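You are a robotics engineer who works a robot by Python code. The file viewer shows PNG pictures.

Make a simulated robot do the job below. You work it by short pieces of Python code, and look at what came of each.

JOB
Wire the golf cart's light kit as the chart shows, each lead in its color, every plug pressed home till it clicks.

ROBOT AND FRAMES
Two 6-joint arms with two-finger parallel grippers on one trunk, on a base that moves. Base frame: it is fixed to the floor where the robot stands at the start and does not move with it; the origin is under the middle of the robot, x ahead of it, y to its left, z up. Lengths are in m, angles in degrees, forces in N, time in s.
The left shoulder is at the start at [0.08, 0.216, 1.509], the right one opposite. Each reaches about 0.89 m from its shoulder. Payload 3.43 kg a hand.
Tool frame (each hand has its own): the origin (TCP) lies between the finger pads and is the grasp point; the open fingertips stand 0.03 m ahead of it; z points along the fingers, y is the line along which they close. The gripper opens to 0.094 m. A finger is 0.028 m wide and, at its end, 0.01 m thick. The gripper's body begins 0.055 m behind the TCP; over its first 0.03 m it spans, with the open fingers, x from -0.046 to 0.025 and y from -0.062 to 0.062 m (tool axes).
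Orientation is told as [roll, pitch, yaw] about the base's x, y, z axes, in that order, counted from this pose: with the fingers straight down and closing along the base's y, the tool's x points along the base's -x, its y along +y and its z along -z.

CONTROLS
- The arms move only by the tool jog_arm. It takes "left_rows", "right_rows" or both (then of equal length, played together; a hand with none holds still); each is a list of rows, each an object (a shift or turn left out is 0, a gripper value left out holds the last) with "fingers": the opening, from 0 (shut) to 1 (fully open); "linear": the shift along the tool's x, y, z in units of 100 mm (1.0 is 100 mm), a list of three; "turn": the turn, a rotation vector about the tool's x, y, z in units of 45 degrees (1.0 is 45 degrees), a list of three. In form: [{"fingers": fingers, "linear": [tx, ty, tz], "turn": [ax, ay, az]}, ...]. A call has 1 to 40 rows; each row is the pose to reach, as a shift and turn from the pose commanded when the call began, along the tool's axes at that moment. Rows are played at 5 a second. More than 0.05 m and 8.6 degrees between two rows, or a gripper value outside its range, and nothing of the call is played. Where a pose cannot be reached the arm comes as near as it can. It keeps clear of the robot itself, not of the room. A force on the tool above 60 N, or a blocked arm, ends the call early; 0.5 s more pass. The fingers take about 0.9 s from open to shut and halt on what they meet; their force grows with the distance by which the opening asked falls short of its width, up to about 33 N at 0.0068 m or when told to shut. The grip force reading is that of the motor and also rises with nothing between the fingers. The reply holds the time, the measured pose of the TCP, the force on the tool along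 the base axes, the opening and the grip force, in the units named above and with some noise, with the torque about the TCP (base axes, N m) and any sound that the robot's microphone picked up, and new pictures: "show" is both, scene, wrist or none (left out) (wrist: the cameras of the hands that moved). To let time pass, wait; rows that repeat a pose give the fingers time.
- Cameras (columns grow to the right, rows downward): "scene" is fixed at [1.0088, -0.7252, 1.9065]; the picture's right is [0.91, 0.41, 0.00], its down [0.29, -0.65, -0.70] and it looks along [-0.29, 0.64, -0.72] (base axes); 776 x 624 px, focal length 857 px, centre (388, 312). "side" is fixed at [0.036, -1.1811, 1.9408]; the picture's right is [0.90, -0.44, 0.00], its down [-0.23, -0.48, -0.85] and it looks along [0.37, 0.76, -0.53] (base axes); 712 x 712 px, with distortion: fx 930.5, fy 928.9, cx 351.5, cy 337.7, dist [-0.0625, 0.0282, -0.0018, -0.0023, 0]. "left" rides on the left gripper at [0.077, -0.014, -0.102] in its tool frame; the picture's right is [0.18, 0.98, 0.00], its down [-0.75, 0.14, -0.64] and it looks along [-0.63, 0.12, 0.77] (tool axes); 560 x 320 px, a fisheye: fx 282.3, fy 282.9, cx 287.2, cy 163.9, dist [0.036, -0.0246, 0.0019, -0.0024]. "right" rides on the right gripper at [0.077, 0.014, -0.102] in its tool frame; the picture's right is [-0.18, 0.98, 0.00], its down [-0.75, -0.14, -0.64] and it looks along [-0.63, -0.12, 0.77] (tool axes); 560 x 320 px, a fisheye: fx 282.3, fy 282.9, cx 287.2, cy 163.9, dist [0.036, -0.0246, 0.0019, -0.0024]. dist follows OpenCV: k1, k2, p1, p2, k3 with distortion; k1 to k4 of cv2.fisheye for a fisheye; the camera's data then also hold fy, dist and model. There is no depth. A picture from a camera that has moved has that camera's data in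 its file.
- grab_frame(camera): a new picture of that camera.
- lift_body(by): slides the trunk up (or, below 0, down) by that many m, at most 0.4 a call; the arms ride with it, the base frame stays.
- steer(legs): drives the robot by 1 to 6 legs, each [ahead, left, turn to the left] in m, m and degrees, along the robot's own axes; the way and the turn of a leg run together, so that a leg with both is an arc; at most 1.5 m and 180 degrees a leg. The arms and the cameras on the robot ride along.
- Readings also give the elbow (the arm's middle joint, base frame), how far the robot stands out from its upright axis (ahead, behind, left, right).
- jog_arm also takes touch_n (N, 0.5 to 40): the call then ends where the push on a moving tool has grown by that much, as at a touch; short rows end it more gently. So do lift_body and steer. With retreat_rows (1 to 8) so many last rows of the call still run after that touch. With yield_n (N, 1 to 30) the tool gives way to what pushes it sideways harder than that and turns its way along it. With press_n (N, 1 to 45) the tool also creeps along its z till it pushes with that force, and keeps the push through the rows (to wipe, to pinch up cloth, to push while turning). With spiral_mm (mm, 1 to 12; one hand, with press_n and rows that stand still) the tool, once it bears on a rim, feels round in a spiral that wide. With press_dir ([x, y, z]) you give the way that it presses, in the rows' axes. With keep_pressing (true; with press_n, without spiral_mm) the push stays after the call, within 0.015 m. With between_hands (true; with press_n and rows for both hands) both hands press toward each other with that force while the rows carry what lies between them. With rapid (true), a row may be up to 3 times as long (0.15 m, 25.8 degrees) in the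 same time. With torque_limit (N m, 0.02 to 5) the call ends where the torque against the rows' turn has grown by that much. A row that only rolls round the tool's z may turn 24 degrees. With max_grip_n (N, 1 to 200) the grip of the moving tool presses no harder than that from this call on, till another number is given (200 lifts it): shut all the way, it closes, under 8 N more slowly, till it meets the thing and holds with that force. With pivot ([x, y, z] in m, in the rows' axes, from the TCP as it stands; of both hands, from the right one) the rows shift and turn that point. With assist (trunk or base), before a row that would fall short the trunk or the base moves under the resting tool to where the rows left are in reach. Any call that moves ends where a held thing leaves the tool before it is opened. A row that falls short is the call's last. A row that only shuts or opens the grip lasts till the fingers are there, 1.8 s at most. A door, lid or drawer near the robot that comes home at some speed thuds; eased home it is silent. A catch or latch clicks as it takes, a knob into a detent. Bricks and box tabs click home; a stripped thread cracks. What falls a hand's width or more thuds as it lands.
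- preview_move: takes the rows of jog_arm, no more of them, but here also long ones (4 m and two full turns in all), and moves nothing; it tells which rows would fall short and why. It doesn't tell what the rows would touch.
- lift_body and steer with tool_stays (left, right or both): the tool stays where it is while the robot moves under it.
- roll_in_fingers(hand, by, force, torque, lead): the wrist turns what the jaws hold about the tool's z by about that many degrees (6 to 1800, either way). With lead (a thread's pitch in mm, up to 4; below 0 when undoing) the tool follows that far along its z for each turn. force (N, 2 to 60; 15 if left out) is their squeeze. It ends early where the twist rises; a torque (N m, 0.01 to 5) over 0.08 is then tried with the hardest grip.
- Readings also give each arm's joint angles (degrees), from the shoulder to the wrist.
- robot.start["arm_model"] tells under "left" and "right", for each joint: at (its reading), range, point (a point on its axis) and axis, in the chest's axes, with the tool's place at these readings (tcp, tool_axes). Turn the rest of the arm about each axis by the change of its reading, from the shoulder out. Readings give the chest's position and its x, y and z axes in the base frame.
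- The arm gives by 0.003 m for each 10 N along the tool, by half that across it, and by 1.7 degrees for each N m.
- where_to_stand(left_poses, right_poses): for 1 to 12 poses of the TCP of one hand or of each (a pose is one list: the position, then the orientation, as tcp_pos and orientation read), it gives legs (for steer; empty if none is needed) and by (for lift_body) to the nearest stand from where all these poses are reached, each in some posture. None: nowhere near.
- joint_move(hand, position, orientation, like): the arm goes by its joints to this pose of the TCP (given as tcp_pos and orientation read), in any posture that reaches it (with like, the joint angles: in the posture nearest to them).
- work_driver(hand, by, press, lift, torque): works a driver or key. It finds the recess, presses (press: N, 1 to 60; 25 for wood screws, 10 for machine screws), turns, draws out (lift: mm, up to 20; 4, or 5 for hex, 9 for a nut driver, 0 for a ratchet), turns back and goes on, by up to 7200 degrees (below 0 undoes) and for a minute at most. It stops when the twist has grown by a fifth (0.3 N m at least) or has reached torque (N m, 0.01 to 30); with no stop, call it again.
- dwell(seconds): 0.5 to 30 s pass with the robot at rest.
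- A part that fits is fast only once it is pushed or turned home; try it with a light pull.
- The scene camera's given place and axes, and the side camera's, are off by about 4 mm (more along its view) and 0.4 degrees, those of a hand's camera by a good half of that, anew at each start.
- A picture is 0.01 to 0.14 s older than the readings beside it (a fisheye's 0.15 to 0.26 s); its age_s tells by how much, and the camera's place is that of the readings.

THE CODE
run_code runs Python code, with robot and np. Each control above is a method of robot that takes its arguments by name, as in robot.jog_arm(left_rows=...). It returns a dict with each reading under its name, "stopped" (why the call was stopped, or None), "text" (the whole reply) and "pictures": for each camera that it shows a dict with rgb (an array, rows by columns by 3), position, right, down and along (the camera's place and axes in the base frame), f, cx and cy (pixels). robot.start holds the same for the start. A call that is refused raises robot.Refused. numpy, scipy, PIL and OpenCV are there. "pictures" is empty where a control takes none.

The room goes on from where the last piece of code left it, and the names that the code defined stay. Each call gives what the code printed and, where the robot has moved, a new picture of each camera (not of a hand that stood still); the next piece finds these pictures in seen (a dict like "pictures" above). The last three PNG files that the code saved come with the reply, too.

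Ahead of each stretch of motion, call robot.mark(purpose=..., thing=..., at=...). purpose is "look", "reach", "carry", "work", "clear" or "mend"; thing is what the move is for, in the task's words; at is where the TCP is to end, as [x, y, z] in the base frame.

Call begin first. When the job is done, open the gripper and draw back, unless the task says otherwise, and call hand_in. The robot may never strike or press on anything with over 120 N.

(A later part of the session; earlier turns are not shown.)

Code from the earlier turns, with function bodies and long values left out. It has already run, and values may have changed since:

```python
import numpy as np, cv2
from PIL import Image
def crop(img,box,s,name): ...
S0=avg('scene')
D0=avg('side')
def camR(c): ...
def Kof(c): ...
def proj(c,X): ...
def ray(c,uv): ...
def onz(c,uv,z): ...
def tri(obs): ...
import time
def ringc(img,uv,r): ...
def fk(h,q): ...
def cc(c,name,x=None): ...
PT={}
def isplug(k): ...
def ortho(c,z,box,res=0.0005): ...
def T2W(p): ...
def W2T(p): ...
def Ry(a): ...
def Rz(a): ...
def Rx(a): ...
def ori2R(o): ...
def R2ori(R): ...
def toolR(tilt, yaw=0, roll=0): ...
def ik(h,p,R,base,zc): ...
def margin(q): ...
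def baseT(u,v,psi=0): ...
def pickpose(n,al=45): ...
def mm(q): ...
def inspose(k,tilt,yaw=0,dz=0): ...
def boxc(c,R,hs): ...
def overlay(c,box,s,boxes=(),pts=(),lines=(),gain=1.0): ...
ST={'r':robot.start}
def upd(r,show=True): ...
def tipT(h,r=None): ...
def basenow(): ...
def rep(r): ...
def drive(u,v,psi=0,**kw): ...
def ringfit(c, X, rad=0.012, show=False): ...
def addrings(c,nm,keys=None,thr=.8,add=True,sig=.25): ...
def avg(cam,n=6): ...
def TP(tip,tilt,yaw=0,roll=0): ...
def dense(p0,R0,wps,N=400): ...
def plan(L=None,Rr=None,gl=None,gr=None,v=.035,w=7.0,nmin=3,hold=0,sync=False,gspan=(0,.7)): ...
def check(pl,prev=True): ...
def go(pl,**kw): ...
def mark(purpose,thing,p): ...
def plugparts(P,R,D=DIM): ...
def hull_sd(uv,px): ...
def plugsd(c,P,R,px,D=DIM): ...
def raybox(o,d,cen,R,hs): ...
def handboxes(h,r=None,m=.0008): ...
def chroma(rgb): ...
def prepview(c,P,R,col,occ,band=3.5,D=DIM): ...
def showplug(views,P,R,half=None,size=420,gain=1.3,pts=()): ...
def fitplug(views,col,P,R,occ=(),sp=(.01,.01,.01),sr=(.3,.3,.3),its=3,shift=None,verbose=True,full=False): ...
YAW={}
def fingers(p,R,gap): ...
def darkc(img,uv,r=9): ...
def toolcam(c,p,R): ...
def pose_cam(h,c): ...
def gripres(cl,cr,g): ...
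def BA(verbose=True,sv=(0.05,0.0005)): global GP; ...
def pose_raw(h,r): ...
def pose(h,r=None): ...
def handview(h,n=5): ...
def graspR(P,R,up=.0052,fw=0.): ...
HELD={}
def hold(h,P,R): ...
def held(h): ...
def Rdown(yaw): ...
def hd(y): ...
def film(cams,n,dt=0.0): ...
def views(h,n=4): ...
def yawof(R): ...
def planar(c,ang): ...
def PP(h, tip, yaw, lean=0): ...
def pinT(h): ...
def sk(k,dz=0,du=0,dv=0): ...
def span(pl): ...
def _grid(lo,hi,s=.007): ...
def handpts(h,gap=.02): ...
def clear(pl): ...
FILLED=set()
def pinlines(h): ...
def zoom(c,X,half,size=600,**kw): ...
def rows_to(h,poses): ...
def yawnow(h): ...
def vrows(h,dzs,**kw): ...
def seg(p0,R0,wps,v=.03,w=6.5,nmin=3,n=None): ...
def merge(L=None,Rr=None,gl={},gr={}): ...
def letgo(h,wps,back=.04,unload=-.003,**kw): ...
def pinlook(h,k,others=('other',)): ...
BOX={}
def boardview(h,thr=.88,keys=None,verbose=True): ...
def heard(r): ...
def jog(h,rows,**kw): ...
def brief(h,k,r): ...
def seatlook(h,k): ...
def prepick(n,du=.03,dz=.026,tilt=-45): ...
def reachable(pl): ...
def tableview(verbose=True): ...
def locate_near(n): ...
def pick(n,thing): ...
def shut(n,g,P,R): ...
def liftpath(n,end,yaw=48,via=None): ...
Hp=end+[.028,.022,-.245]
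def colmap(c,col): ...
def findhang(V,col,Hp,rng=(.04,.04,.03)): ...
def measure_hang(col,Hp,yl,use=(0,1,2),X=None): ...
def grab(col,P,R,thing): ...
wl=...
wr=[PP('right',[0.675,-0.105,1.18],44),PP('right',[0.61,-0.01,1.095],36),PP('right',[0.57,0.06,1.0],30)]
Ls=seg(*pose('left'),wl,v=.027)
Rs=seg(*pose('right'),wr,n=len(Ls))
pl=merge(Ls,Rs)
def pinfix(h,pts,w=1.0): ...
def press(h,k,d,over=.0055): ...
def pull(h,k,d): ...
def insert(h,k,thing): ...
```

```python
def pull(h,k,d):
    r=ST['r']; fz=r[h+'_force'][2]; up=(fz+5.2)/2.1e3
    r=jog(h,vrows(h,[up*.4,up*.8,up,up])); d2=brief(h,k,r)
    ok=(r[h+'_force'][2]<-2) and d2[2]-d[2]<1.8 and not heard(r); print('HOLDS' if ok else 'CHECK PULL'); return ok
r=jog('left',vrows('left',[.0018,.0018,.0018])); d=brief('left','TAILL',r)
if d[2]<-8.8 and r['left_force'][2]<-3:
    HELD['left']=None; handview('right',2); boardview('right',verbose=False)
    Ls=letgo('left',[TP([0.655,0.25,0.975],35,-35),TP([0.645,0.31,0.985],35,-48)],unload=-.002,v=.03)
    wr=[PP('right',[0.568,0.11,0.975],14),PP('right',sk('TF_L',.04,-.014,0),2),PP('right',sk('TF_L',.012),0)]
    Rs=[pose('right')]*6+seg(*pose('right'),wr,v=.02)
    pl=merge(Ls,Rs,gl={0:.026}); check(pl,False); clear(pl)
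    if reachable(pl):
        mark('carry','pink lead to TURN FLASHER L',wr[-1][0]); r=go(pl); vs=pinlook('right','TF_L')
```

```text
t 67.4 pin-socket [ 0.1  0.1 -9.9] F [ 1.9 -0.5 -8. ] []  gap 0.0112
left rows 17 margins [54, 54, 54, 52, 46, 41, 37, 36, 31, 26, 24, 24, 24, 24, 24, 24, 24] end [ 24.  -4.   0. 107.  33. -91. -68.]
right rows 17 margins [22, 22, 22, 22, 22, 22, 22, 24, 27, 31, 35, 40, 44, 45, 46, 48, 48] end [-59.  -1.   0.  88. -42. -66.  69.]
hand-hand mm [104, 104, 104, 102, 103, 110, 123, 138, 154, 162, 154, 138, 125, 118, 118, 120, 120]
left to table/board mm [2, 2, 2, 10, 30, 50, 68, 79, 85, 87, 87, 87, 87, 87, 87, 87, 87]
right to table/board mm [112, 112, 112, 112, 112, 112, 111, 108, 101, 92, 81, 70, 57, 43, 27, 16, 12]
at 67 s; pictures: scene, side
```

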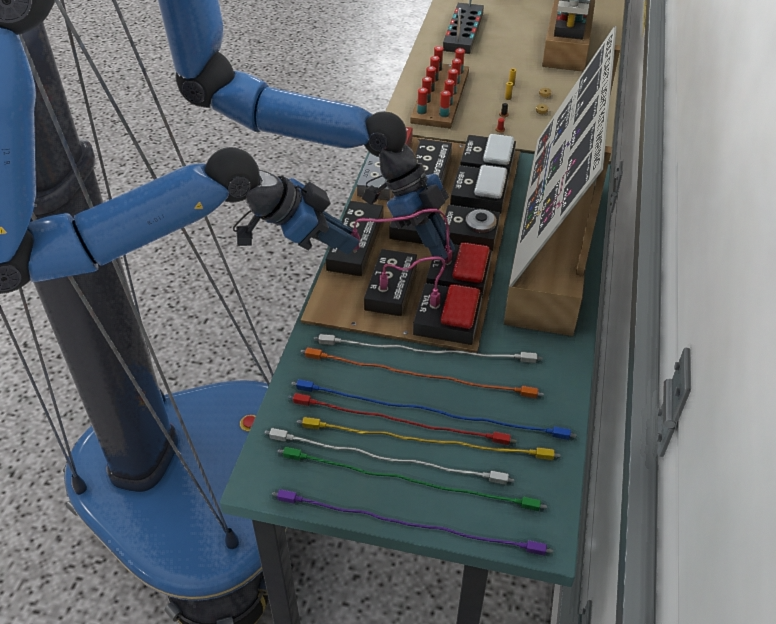

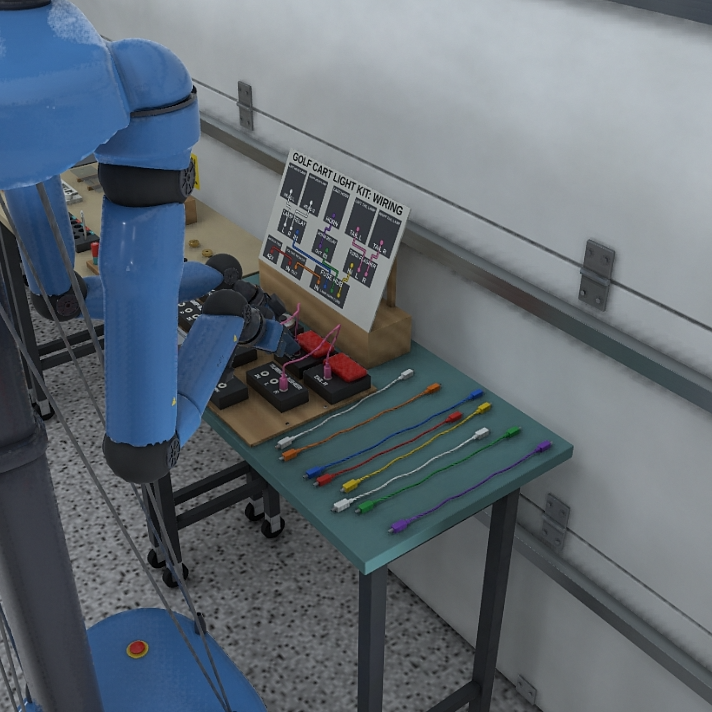

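```python
print(robot.preview_move(**pl[0])['text'])
for y,du in((0,0),(6,0),(10,0)):
    wr=[PP('right',[0.575,0.11,0.975],18),PP('right',sk('TF_L',.04,-.012,0),y+2),PP('right',sk('TF_L',.012),y),PP('right',sk('TF_L',-.012),y)]
    print(y,robot.preview_move(**merge(None,seg(*pose('right'),wr,v=.02))[0])['text'])
```

```text
right hand would fall short: row 13, 14 (row 13: the arm would meet the robot's body; short by 0.003 m and 1.0 degrees; another posture of the arm reaches the last pose; with assist the robot looks for a place from which the rows are in reach)
0 every row is in reach
6 every row is in reach
10 every row is in reach
at 67 s; pictures: scene, side
```

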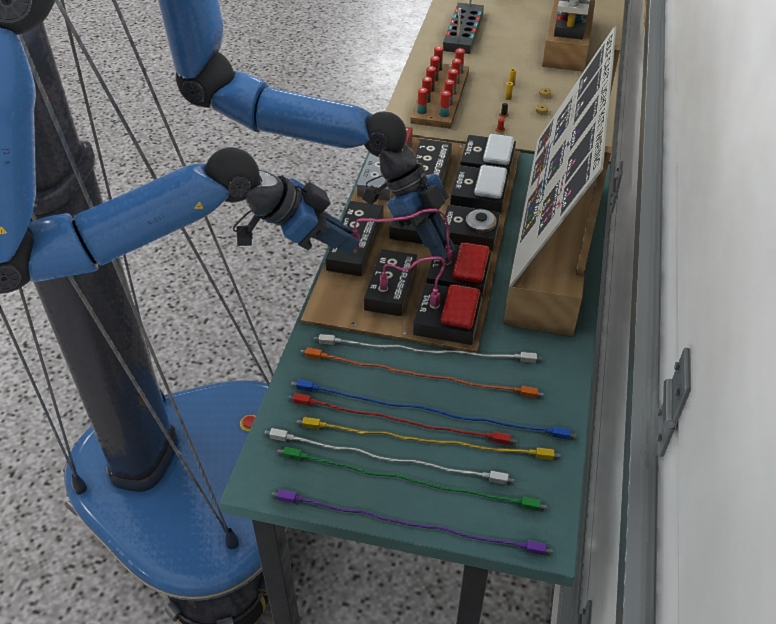

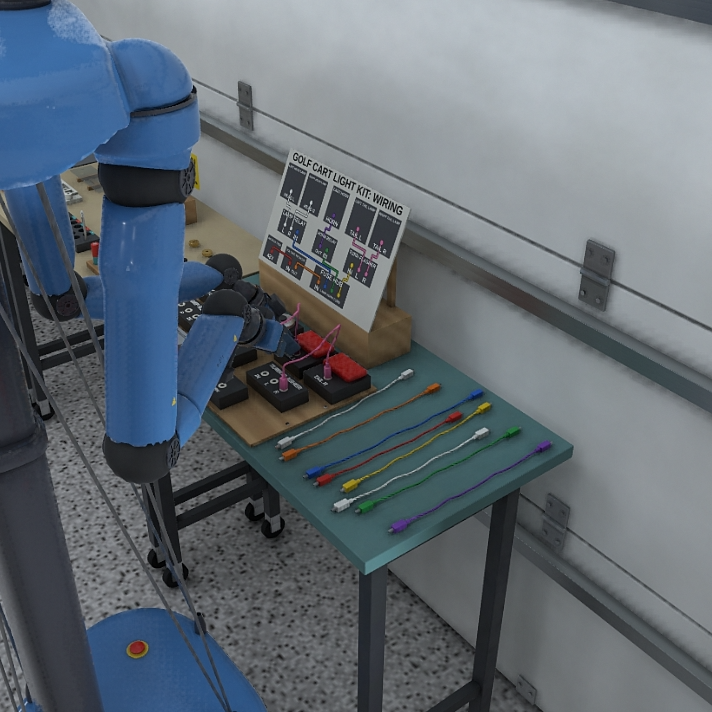

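```python
Ls=letgo('left',[TP([0.655,0.25,0.975],35,-35),TP([0.645,0.31,0.985],35,-48)],unload=-.003,v=.03)
wr=[PP('right',[0.574,0.11,0.975],18),PP('right',sk('TF_L',.04,-.012,0),8),PP('right',sk('TF_L',.012),6)]
Rs=[pose('right')]*6+seg(*pose('right'),wr,v=.02)
pl=merge(Ls,Rs,gl={0:.026}); check(pl)
if reachable(pl):
    mark('carry','pink lead to TURN FLASHER L',wr[-1][0]); r=go(pl); vs=pinlook('right','TF_L')
```

```text
left rows 17 margins [54, 54, 54, 52, 47, 42, 39, 37, 35, 30, 25, 24, 24, 24, 24, 24, 24] end [ 24.  -4.   0. 107.  33. -91. -68.]
right rows 17 margins [22, 22, 22, 22, 22, 22, 22, 24, 27, 30, 34, 39, 43, 48, 49, 49, 50] end [-57.  -3.   0.  90. -39. -61.  63.]
every row is in reach
t 71.2 stopped: None ["left joints allow a turn about the tool's z of: [100.0, -240.0]", "right joints allow a turn about the tool's z of: [110.0, -230.0]"] base [0.1748 0.0572] 0.2 zc 1.5084
  l tip [0.6439 0.3095 0.987 ] ori [  0.2 -35.1 -48. ] F [-0.6  0.9 -0.4] gap 0.0262 0.1 q [ 24  -4   0 107  33 -90 -68]
  r tip [0.6    0.1358 0.9217] ori [ -0.2 -45.1   6. ] F [0.9 0.2 0.6] gap 0.011 33.2 q [-57  -4   0  90 -39 -61  63]
right rings ['HR_IN', 'HR_OUT', 'TF_IN', 'TF_L'] corr deg [-0.04 -0.16  0.08] mm [-1.7 -0.8  0.1] res [-0.  -0.   0.3 -0.1 -0.4  0.1  0.2 -0. ]
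left rings ['HORN', 'TF_IN', 'TF_L'] corr deg [-0.01  0.03 -0.09] mm [ 0.3 -0.3 -0.3] res [-0.   0.1  0.  -0.  -0.  -0.1]
pin - socket [-2.  -1.  11.2]
at 71 s; pictures: scene, right, left, side, a.png
```

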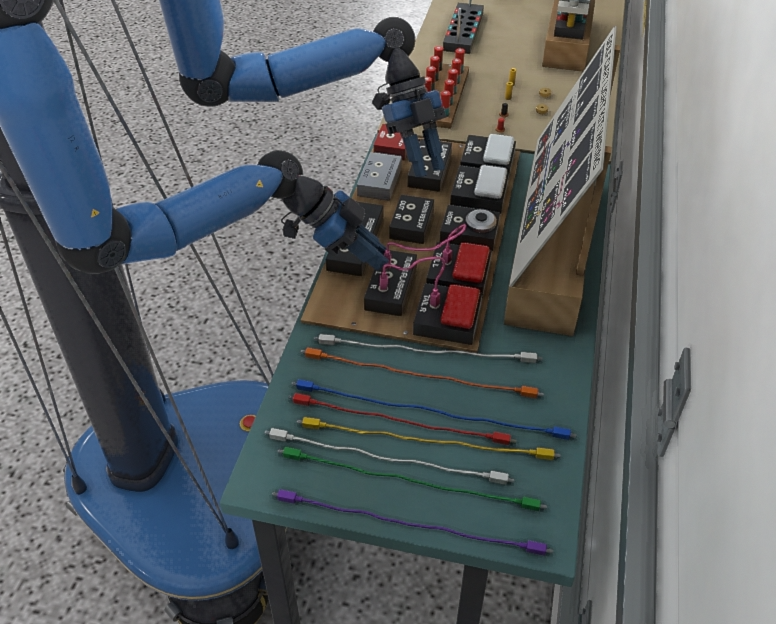

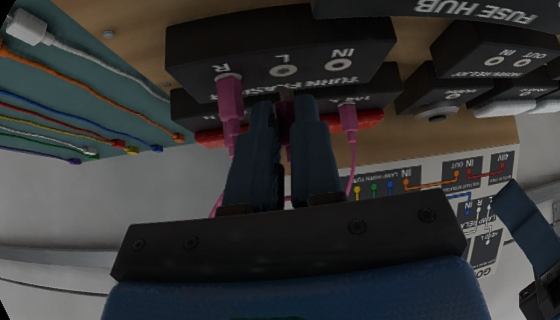

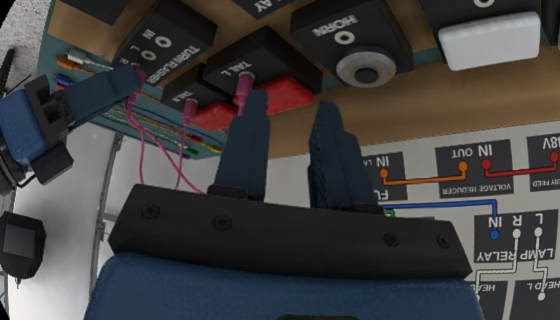

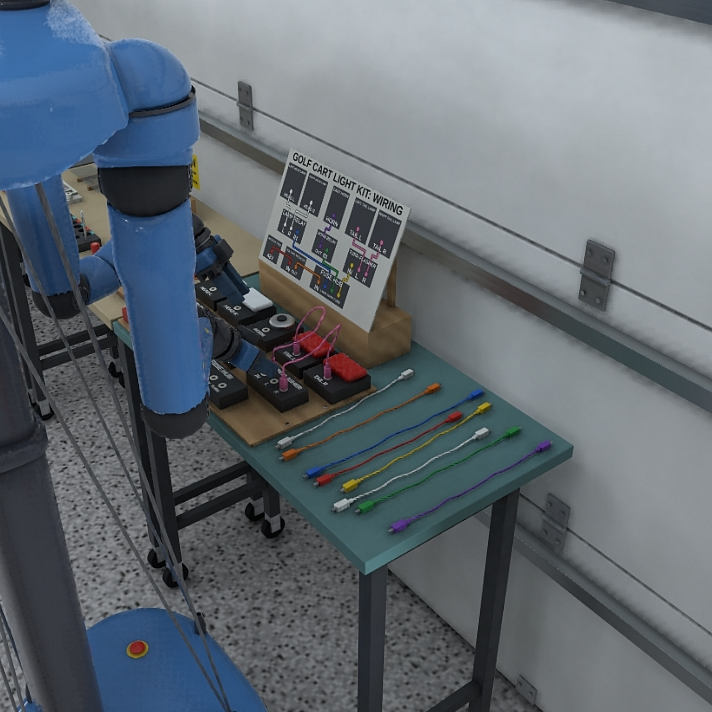

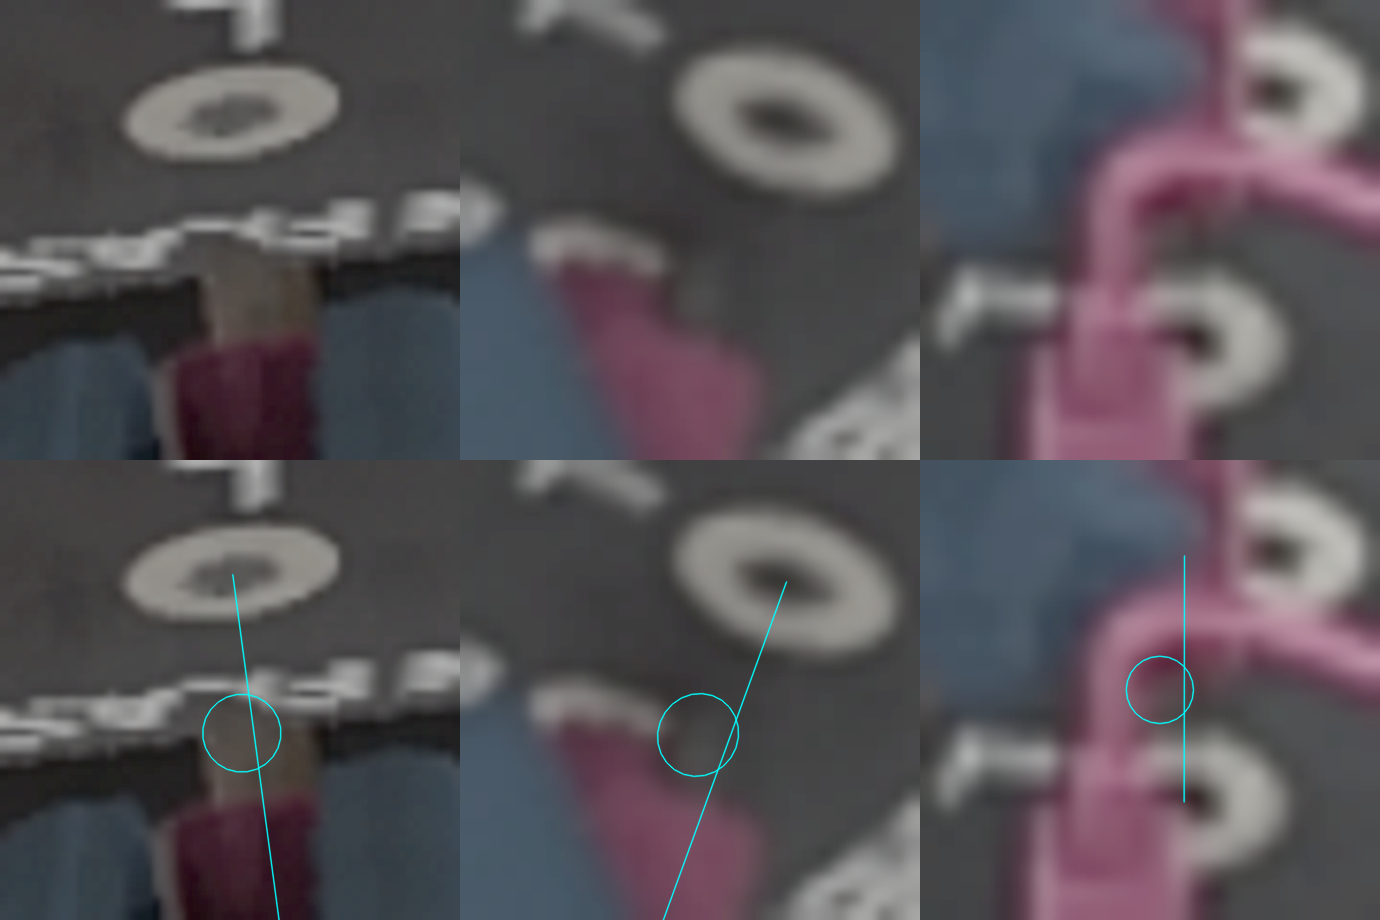

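```python
ok=insert('right','TF_L','pink lead plug into TURN FLASHER L'); seatlook('right','TF_L')
```

```text
t 72.9 pin-socket [ 1.2  0.1 -0.9] F [-0.7  0.   1. ] [] STOP gap 0.011
NOT IN
box (247, 62, 315, 130) scale 6.764705882352941
box (129, 42, 163, 76) scale 13.529411764705882
box (375, 259, 399, 283) scale 19.166666666666668
at 73 s; pictures: scene, right, side, a.png
```

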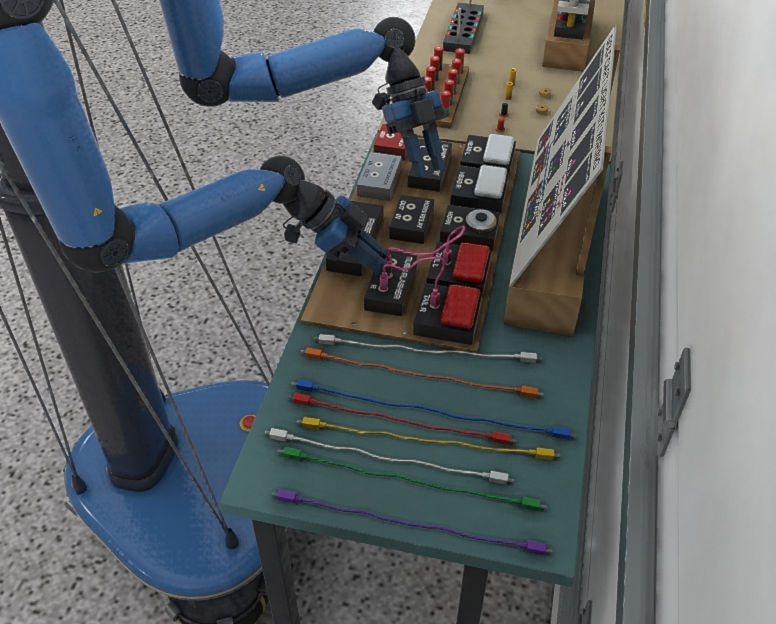

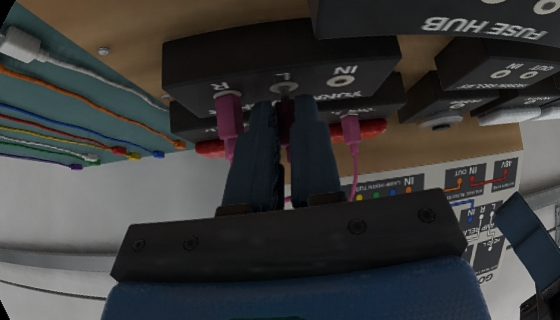

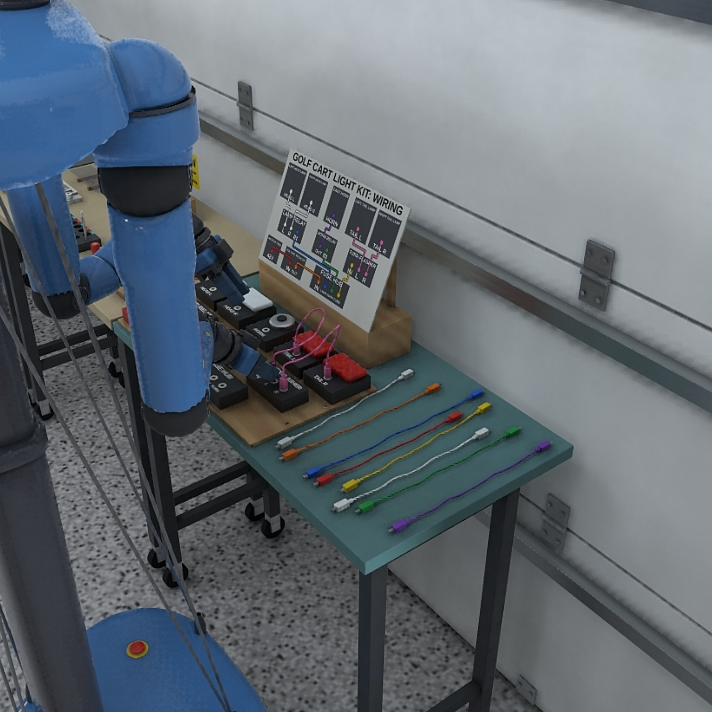

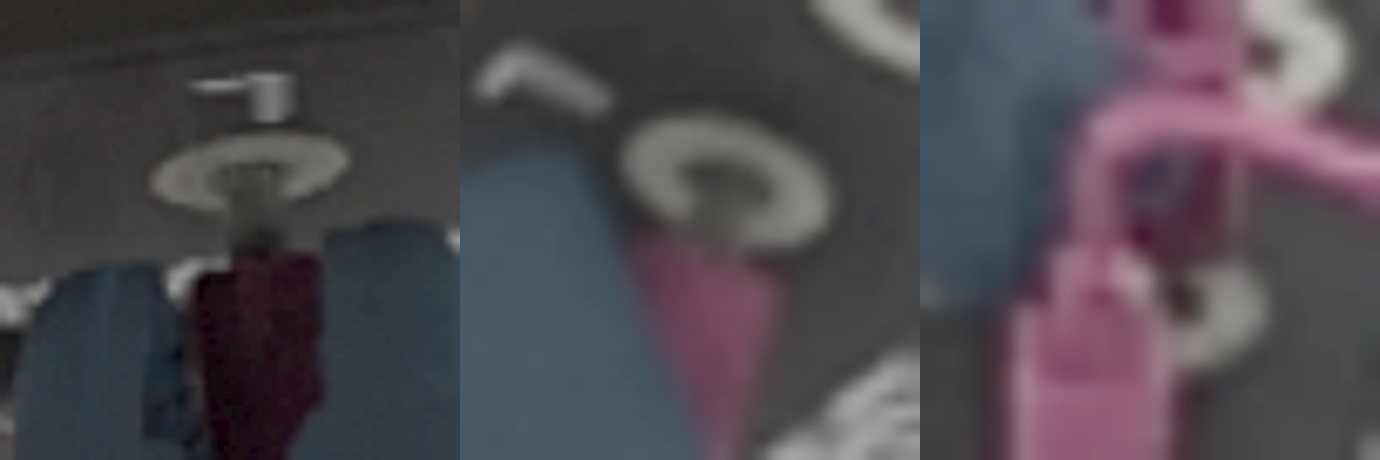

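```python
def feed(h,k):
    y=yawnow(h); z0=(pinT(h)-sk(k))[2]
    ps=[PP(h,sk(k,z),y) for z in(z0-.0003,z0-.0015,z0-.003,min(z0-.004,-.005))]
    r=jog(h,rows_to(h,ps),touch_n=7); d=brief(h,k,r)
    if d[2]>-2.0: print('NOT IN'); return False
    return press(h,k,d)
ok=feed('right','TF_L'); seatlook('right','TF_L')
```

```text
t 74.1 pin-socket [ 1.   0.2 -2.6] F [ 3.7 -1.7  4.5] []  gap 0.011
t 75.6 pin-socket [ 0.3  0.  -9.3] F [-0.  -2.1  9.7] ['heard: snap']  gap 0.011
t 76.4 pin-socket [ 0.5  0.1 -9.9] F [-0.8  3.3 -6.3] []  gap 0.011
HOLDS
box (251, 78, 319, 146) scale 6.764705882352941
box (129, 42, 163, 76) scale 13.529411764705882
box (375, 259, 399, 283) scale 19.166666666666668
at 76 s; pictures: scene, right, side, a.png
```

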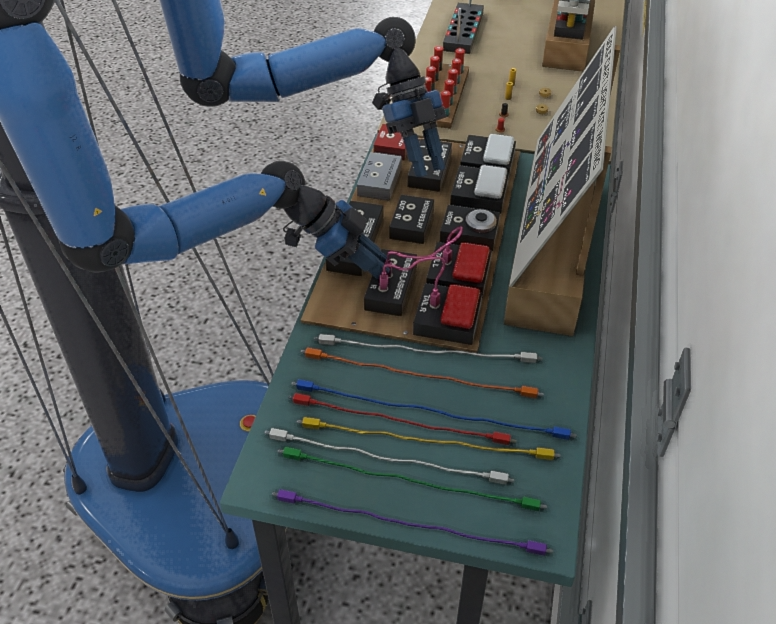

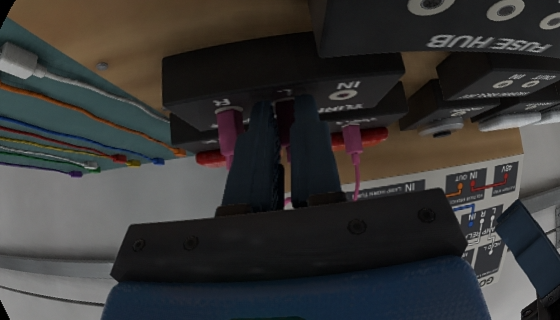

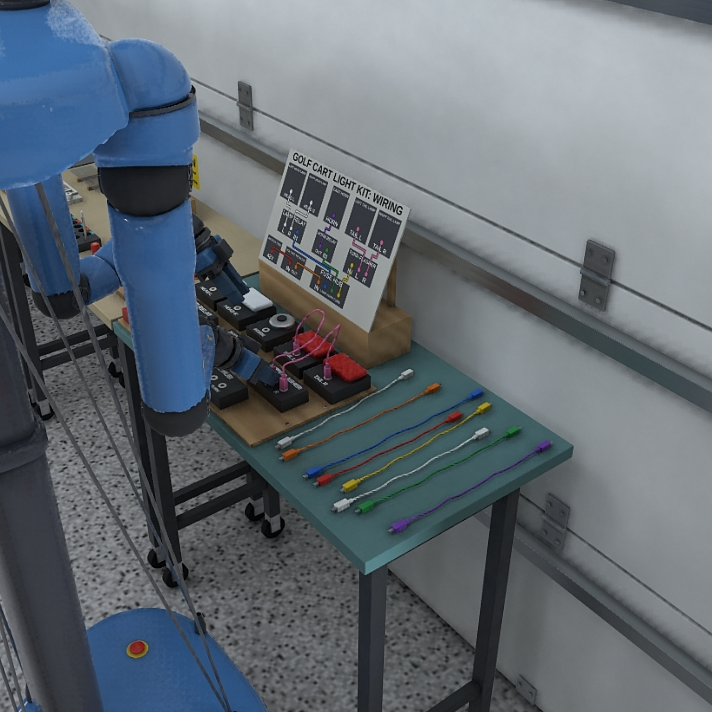

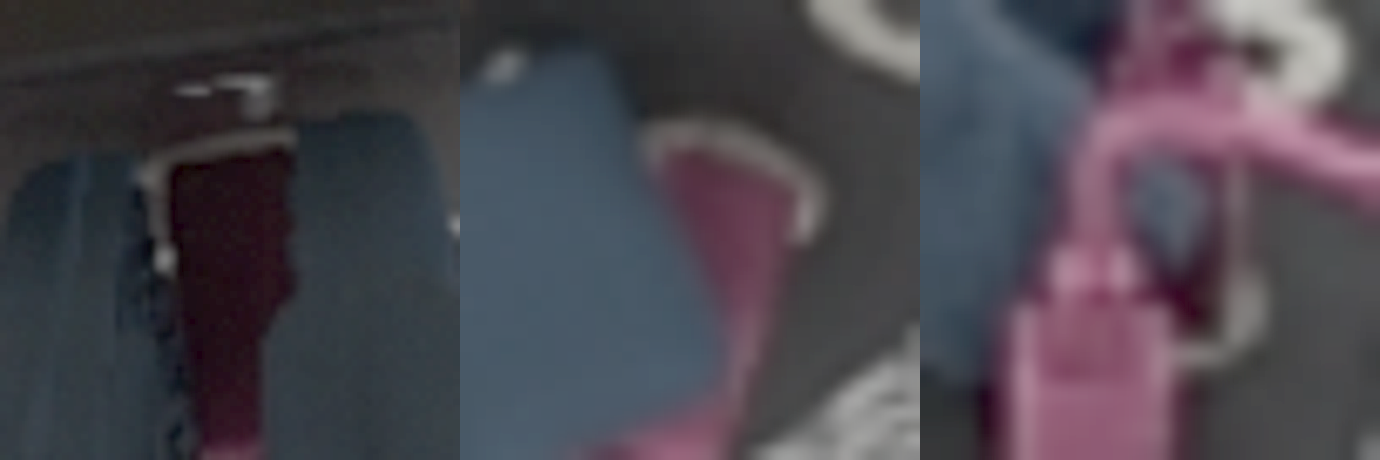

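```python
HELD['right']=None
n='purple'; c=W2T(PT[n+'_n']); b,zc=basenow()
for z in(1.508,1.49,1.475): print(z,ik('right',*pickpose(n),b,z),ik('right',*prepick(n,.025,.022),b,z))
wr=[TP([0.565,0.07,0.985],40,14),TP([0.60,-0.10,0.98],15,5),TP(c+[.05,.02,.075],-22,0),TP(c+[.035,0,.04],-38,YAW[n]),prepick(n,.024,.022,-44)]
Rs=letgo('right',wr,back=.04,v=.035,w=7)
pl=merge(None,Rs,gr={0:.021}); check(pl)
print(robot.preview_move(**merge(None,Rs+[pickpose(n)])[0])['text'])
```

```text
1.508 None None
1.49 [  17.5374   33.4154    0.       28.9322  -12.5719 -105.6657  -15.8229] [  16.9668   38.3942    0.       24.2662  -11.6131 -106.2276  -14.6483]
1.475 [  17.5374   30.0073    0.       38.2582  -13.0121 -111.437   -17.2045] [  16.9668   34.3265    0.       35.0748  -12.105  -112.825   -16.1173]
right rows 26 margins [50, 50, 50, 50, 48, 46, 46, 38, 31, 28, 27, 26, 27, 24, 18, 12, 8, 5, 3, 1, 1, 2, 5, 8, -99, -99] end None
every row is in reach
every row is in reach
at 76 s; pictures: scene, side
```

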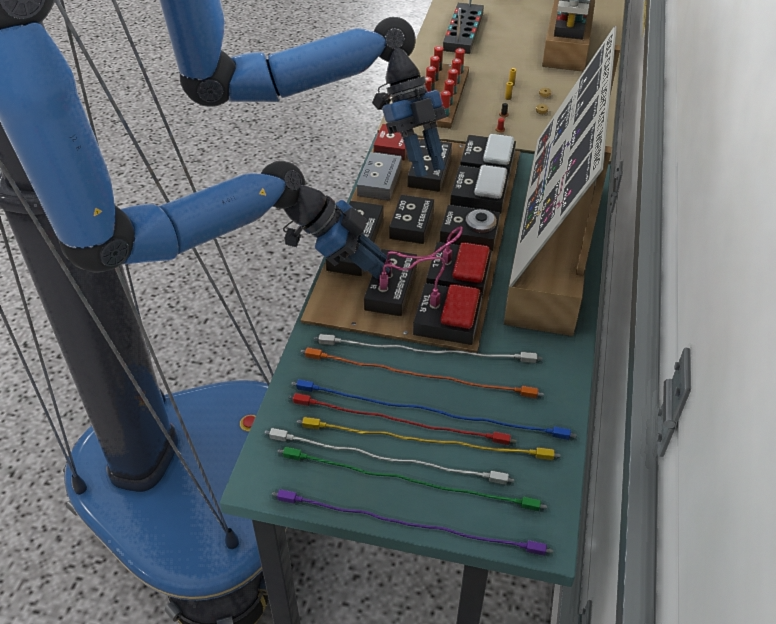

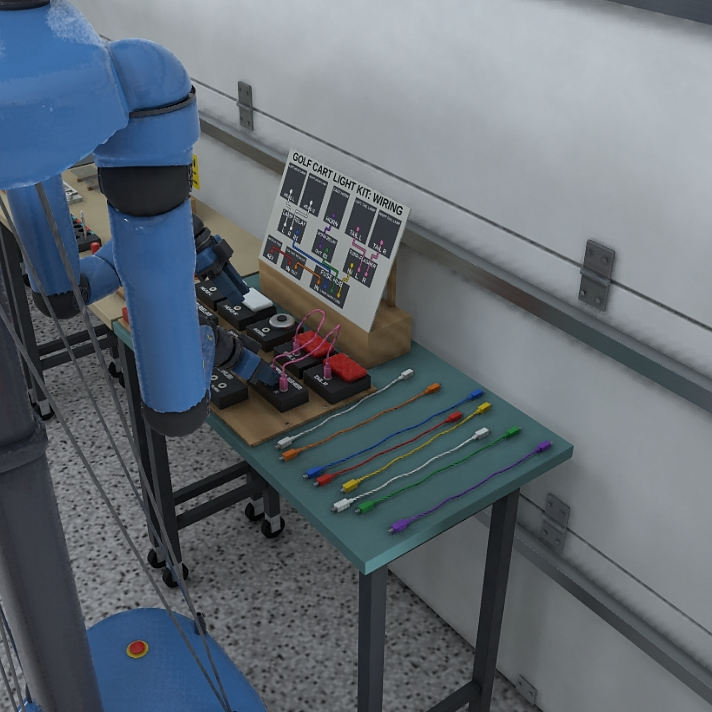

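```python
pl=merge(None,Rs,gr={0:.021,12:.026})
mark('reach','purple lead',wr[-1][0]); r=go(pl)
v,P,R=locate_near(n); print(W2T(P),tipT('right'))
Image.fromarray(showplug([v],P,R,half=70,size=700)).save('a.png')
```

```text
t 82.0 stopped: None ["right joints allow a turn about the tool's z of: [180.0, -160.0]"] base [0.1748 0.0572] 0.2 zc 1.5089
  l tip [0.6433 0.3102 0.986 ] ori [  0.3 -35.1 -48. ] F [-0.5 -0.4 -1. ] gap 0.0262 0.1 q [ 24  -4   0 107  33 -90 -68]
  r tip [ 0.5865 -0.3057  0.8885] ori [-0.3 43.1 -1.2] F [ 0.4 -0.3  0.6] gap 0.0262 0.0 q [  17   40    0   19  -12 -101  -14]
plugs ['blue', 'red', 'yellow', 'white2', 'green', 'purple'] corr mm [-0.6  0.1 -0.1] res [-0.3 -0.1 -0.3 -0.2  0.1 -0.2  0.1  1.4  0.9 -0.1 -0.5 -0. ]
[ 0.5619 -0.3044  0.8572] [ 0.5863 -0.3053  0.8881]
at 82 s; pictures: scene, right, side, a.png
```

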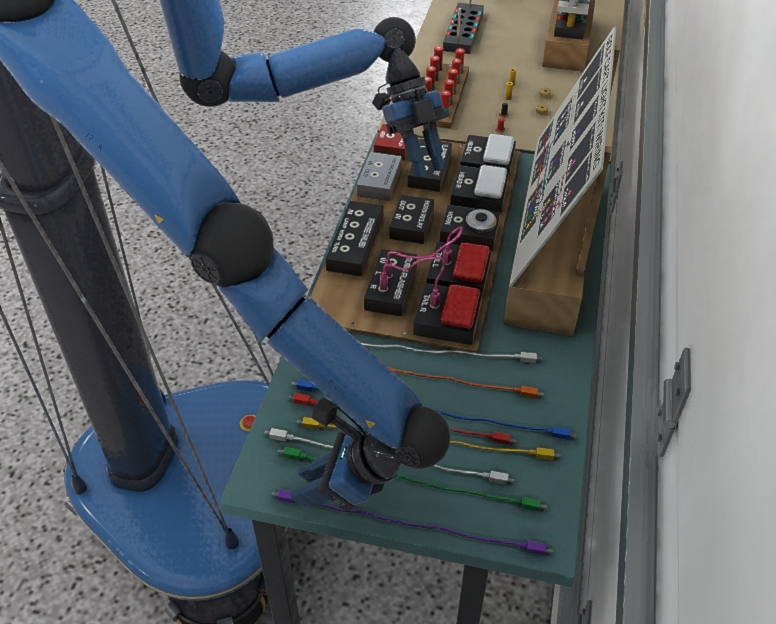

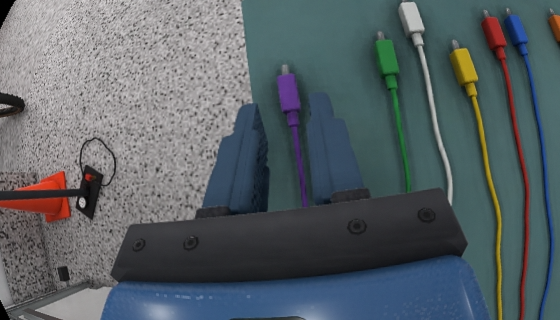

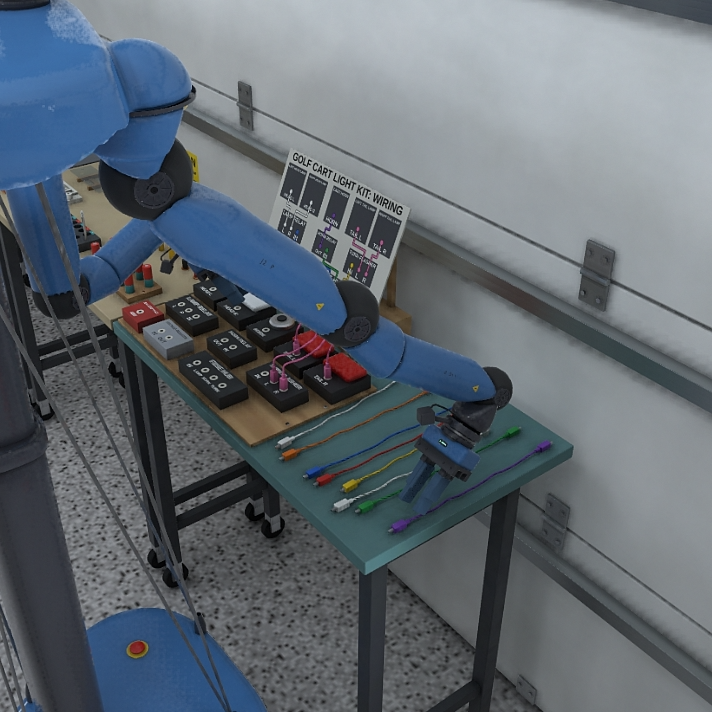

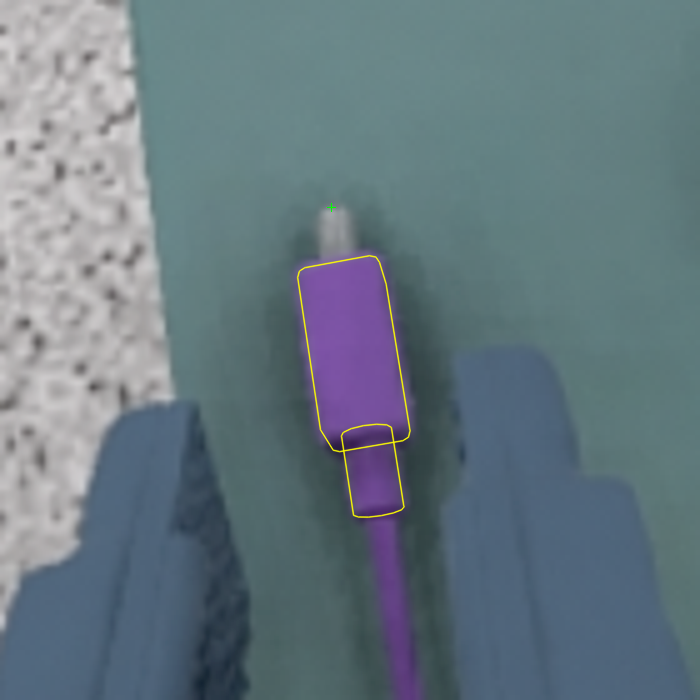

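```python
mark('reach','purple lead',pickpose(n)[0])
r=upd(robot.lift_body(by=-0.018))
ok=pick('purple','purple lead')
```

```text
t 83.2 stopped: None [] base [0.1748 0.0572] 0.2 zc 1.491
  l tip [0.6438 0.3101 0.9708] ori [  0.3 -35.1 -48. ] F [ 0.2 -0.1  0.3] gap 0.0262 0.1 q [ 24  -4   0 107  33 -90 -68]
  r tip [ 0.5866 -0.3058  0.8697] ori [-0.3 43.1 -1.1] F [-0.5 -0.  -0.5] gap 0.0262 0.1 q [ 17  41   0  16 -11 -99 -14]
plugs ['blue', 'red', 'yellow', 'green', 'purple'] corr mm [-0.4 -0.3  0.8] res [-0.2  0.  -0.3 -0.   0.1 -0.4  1.   0.2 -0.6  0.1]
plug [ 0.5618 -0.3044  0.8572] tip [ 0.5862 -0.3056  0.8703]
plugs ['red', 'yellow', 'white2', 'green', 'purple'] corr mm [ 0.2 -0.3  0.7] res [-0.1  0.1  0.  -0.6 -0.2  1.   1.2  0.6 -0.8 -0.4]
left to go mm [ 0.1 -0.5  0.7] F [-0.2  0.4  0.8] None
in hand right [-2.5 -0.1 33. ] axis [0.7055 0.0039 0.7087] tip [13.   0.  48.6]
gap 0.0113 32.6 F [ 0.4 -0.8  0.4] tip [ 0.5621 -0.3035  0.8611]
at 86 s; pictures: scene, right, left, side, a.png
```

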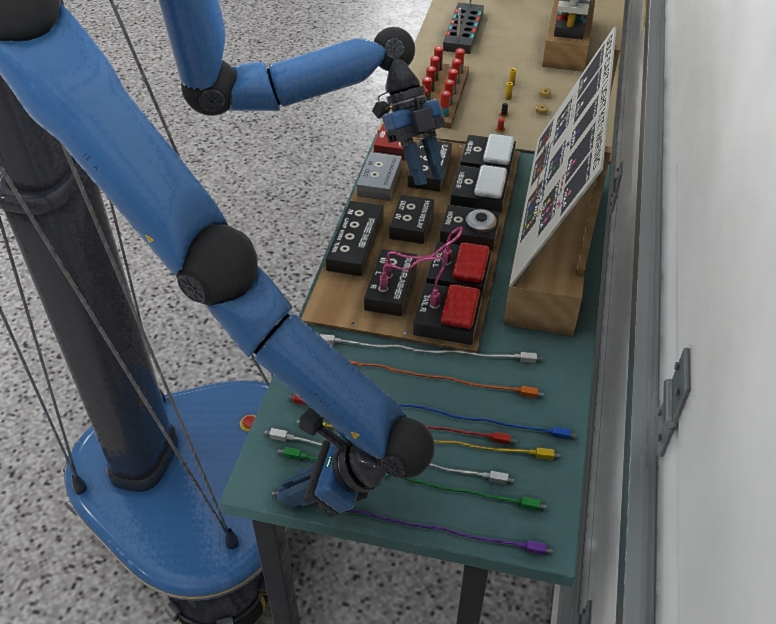

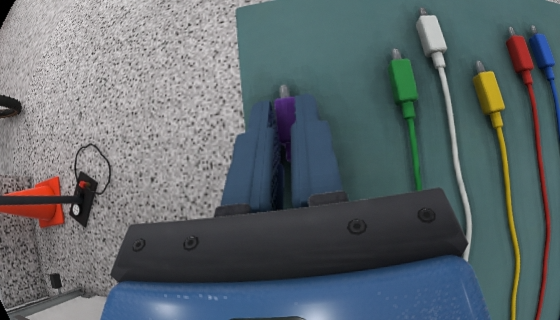

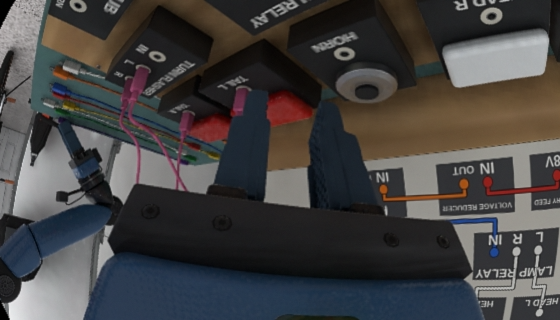

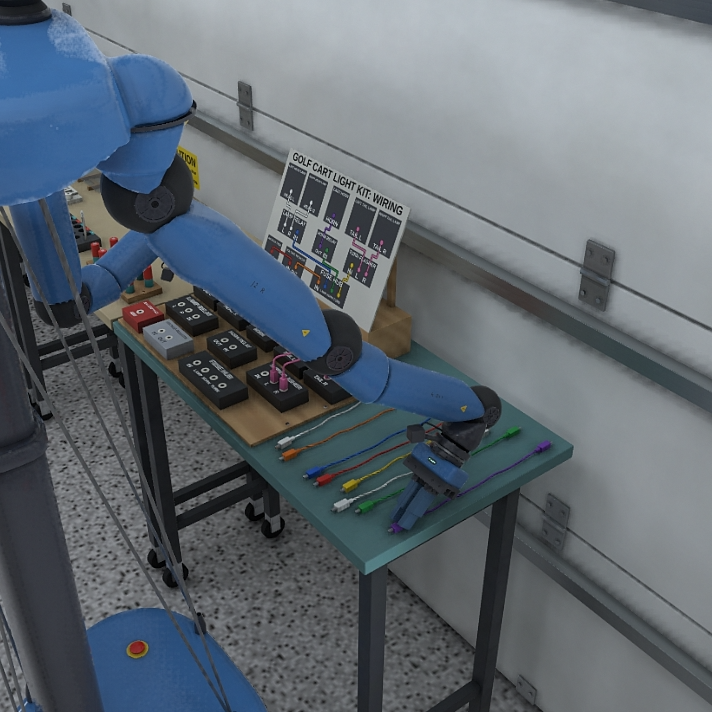

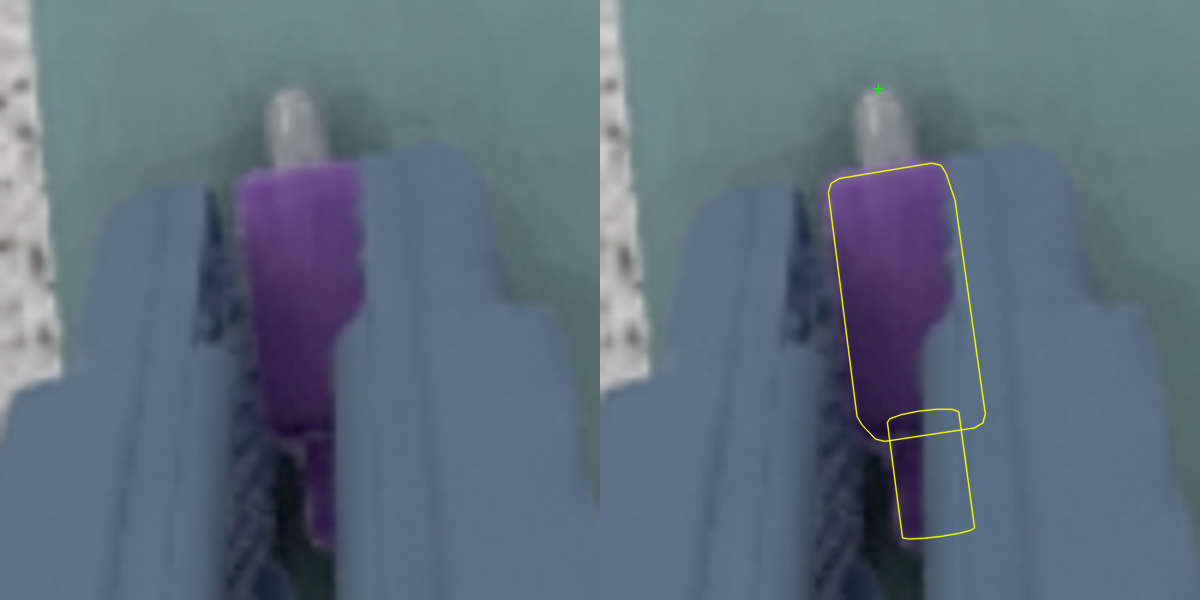

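```python
Sc=cc(S0,'scene'); Dc=cc(D0,'side')
print('loop tops',W2T(tri([(Sc,(461,227)),(Dc,(320,307))])[0]),W2T(tri([(Sc,(441,258)),(Dc,(338,325))])[0]))
def lift_and_meet(n,thing,end,hang,yaw=48,yl=-48,zover=1.075,go_=True):
    global Hp
    end=np.array(end); wr=liftpath(n,end,yaw); Rs=seg(*pose('right'),wr,v=.025,w=6)
    Hp=end+Rz(yaw-48)@[.025,.027,-hang]; t=tipT('left'); fin=Hp-.055*hd(yl)
    wl=[TP([0.65,max(t[1]-.09,.16),zover],35,yl),TP([0.665,0.045,zover],35,yl),TP(fin,35,yl)]
    if t[2]>zover-.02: wl=wl[1:]
    Ls=seg(*pose('left'),wl,v=.032); Ls=[pose('left')]*max(0,min(40,len(Rs)+4)-len(Ls))+Ls
    pl=merge(Ls,Rs,gl={len(Ls)-10:.05}); check(pl,False)
    if not reachable(pl): check(pl); return False
    if go_: mark('carry',thing,wr[-1][0]); go(pl)
    return True
mark('carry','purple lead',TP([.72,-.125,1.24],45,46)[0])
r=upd(robot.lift_body(by=0.018))
lift_and_meet('purple','purple lead',[.72,-.125,1.24],.264,yaw=46)
```

```text
loop tops [0.7253 0.1432 1.0137] [0.708  0.0595 1.0181]
t 86.7 stopped: None [] base [0.1748 0.0572] 0.2 zc 1.5089
  l tip [0.644  0.3082 0.9872] ori [  0.3 -35.1 -48. ] F [-0.1 -0.1  0. ] gap 0.0262 0.0 q [ 24  -4   0 107  33 -90 -68]
  r tip [ 0.5618 -0.3027  0.8803] ori [ 0.5 45.1  0.6] F [-1.7 -1.3 -0.2] gap 0.0115 33.2 q [  18   34    0   27  -13 -105  -16]
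left rows 32 margins [24, 24, 24, 24, 24, 24, 24, 24, 24, 24, 24, 24, 24, 24, 23, 21, 18, 17, 17, 19, 21, 23, 25, 27, 28, 30, 34, 39, 44, 47, 50, 50] end [-33.  12.   0.  86.  10. -64. -17.]
right rows 32 margins [8, 7, 5, 4, 3, 3, 4, 5, 6, 7, 9, 9, 9, 9, 9, 8, 7, 6, 5, 3, 2, 2, 2, 3, 3, 3, 4, 4, 4, 4, 4, 4] end [  14.   17.    0.  127.   41. -111.  -33.]
t 93.4 stopped: None ["left joints allow a turn about the tool's z of: [150.0, -190.0]", "right joints allow a turn about the tool's z of: [200.0, -130.0]"] base [0.1748 0.0572] 0.2 zc 1.5089
  l tip [ 0.7076 -0.0561  0.9756] ori [ -0.1 -35.  -47.9] F [ 0.4 -0.5  0.3] gap 0.05 0.1 q [-33  12   0  86  10 -64 -17]
  r tip [ 0.7195 -0.1255  1.241 ] ori [  0.4 -44.6  45.4] F [ 0.3  0.  -1. ] gap 0.0115 33.1 q [  15   17    0  126   41 -111  -33]
at 93 s; pictures: scene, right, left, side
```

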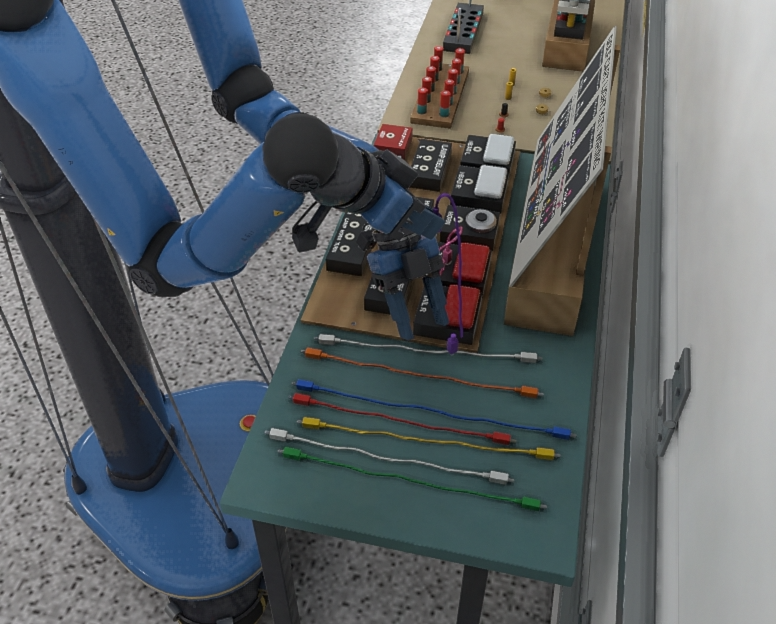

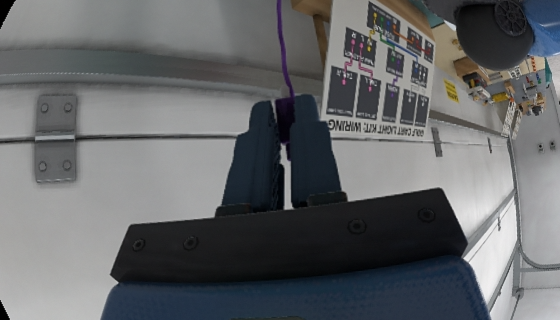

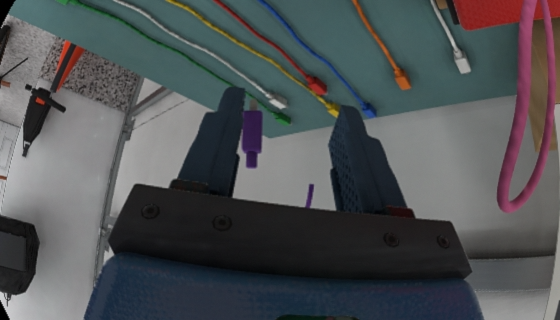

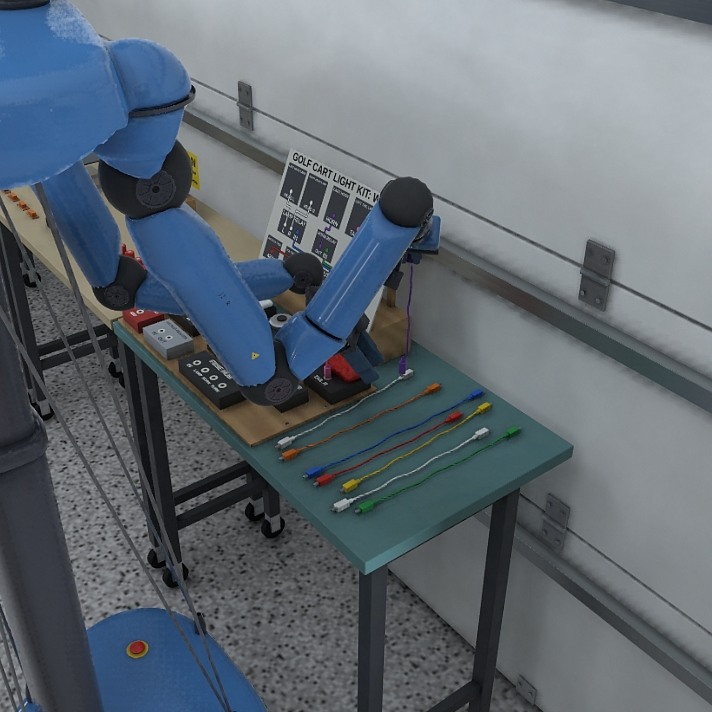

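```python
time.sleep(4); P,R=measure_hang('purple',Hp,-48); print('expected',Hp)
```

```text
found [ 0.7679 -0.1089  0.972 ] 3.27
purple d mm [10.8 -1.8 -6.5] deg [-7.9  5.5 -0.7] sig [0.5 0.2 1.1] [2.3 1.5 0.6] shift,dil [-0.  -0.  10.5 -8.6  3.  -3.4 -1.4  0.6  0.2] npx [635, 256, 233] rms 0.62
plug [ 0.7622 -0.1053  0.9612] axis [-0.0784  0.0577 -0.9953] yaw -40.1 tip [ 0.7076 -0.0557  0.9759]
expected [ 0.7459 -0.0989  0.976 ]
at 98 s; pictures: a.png
```

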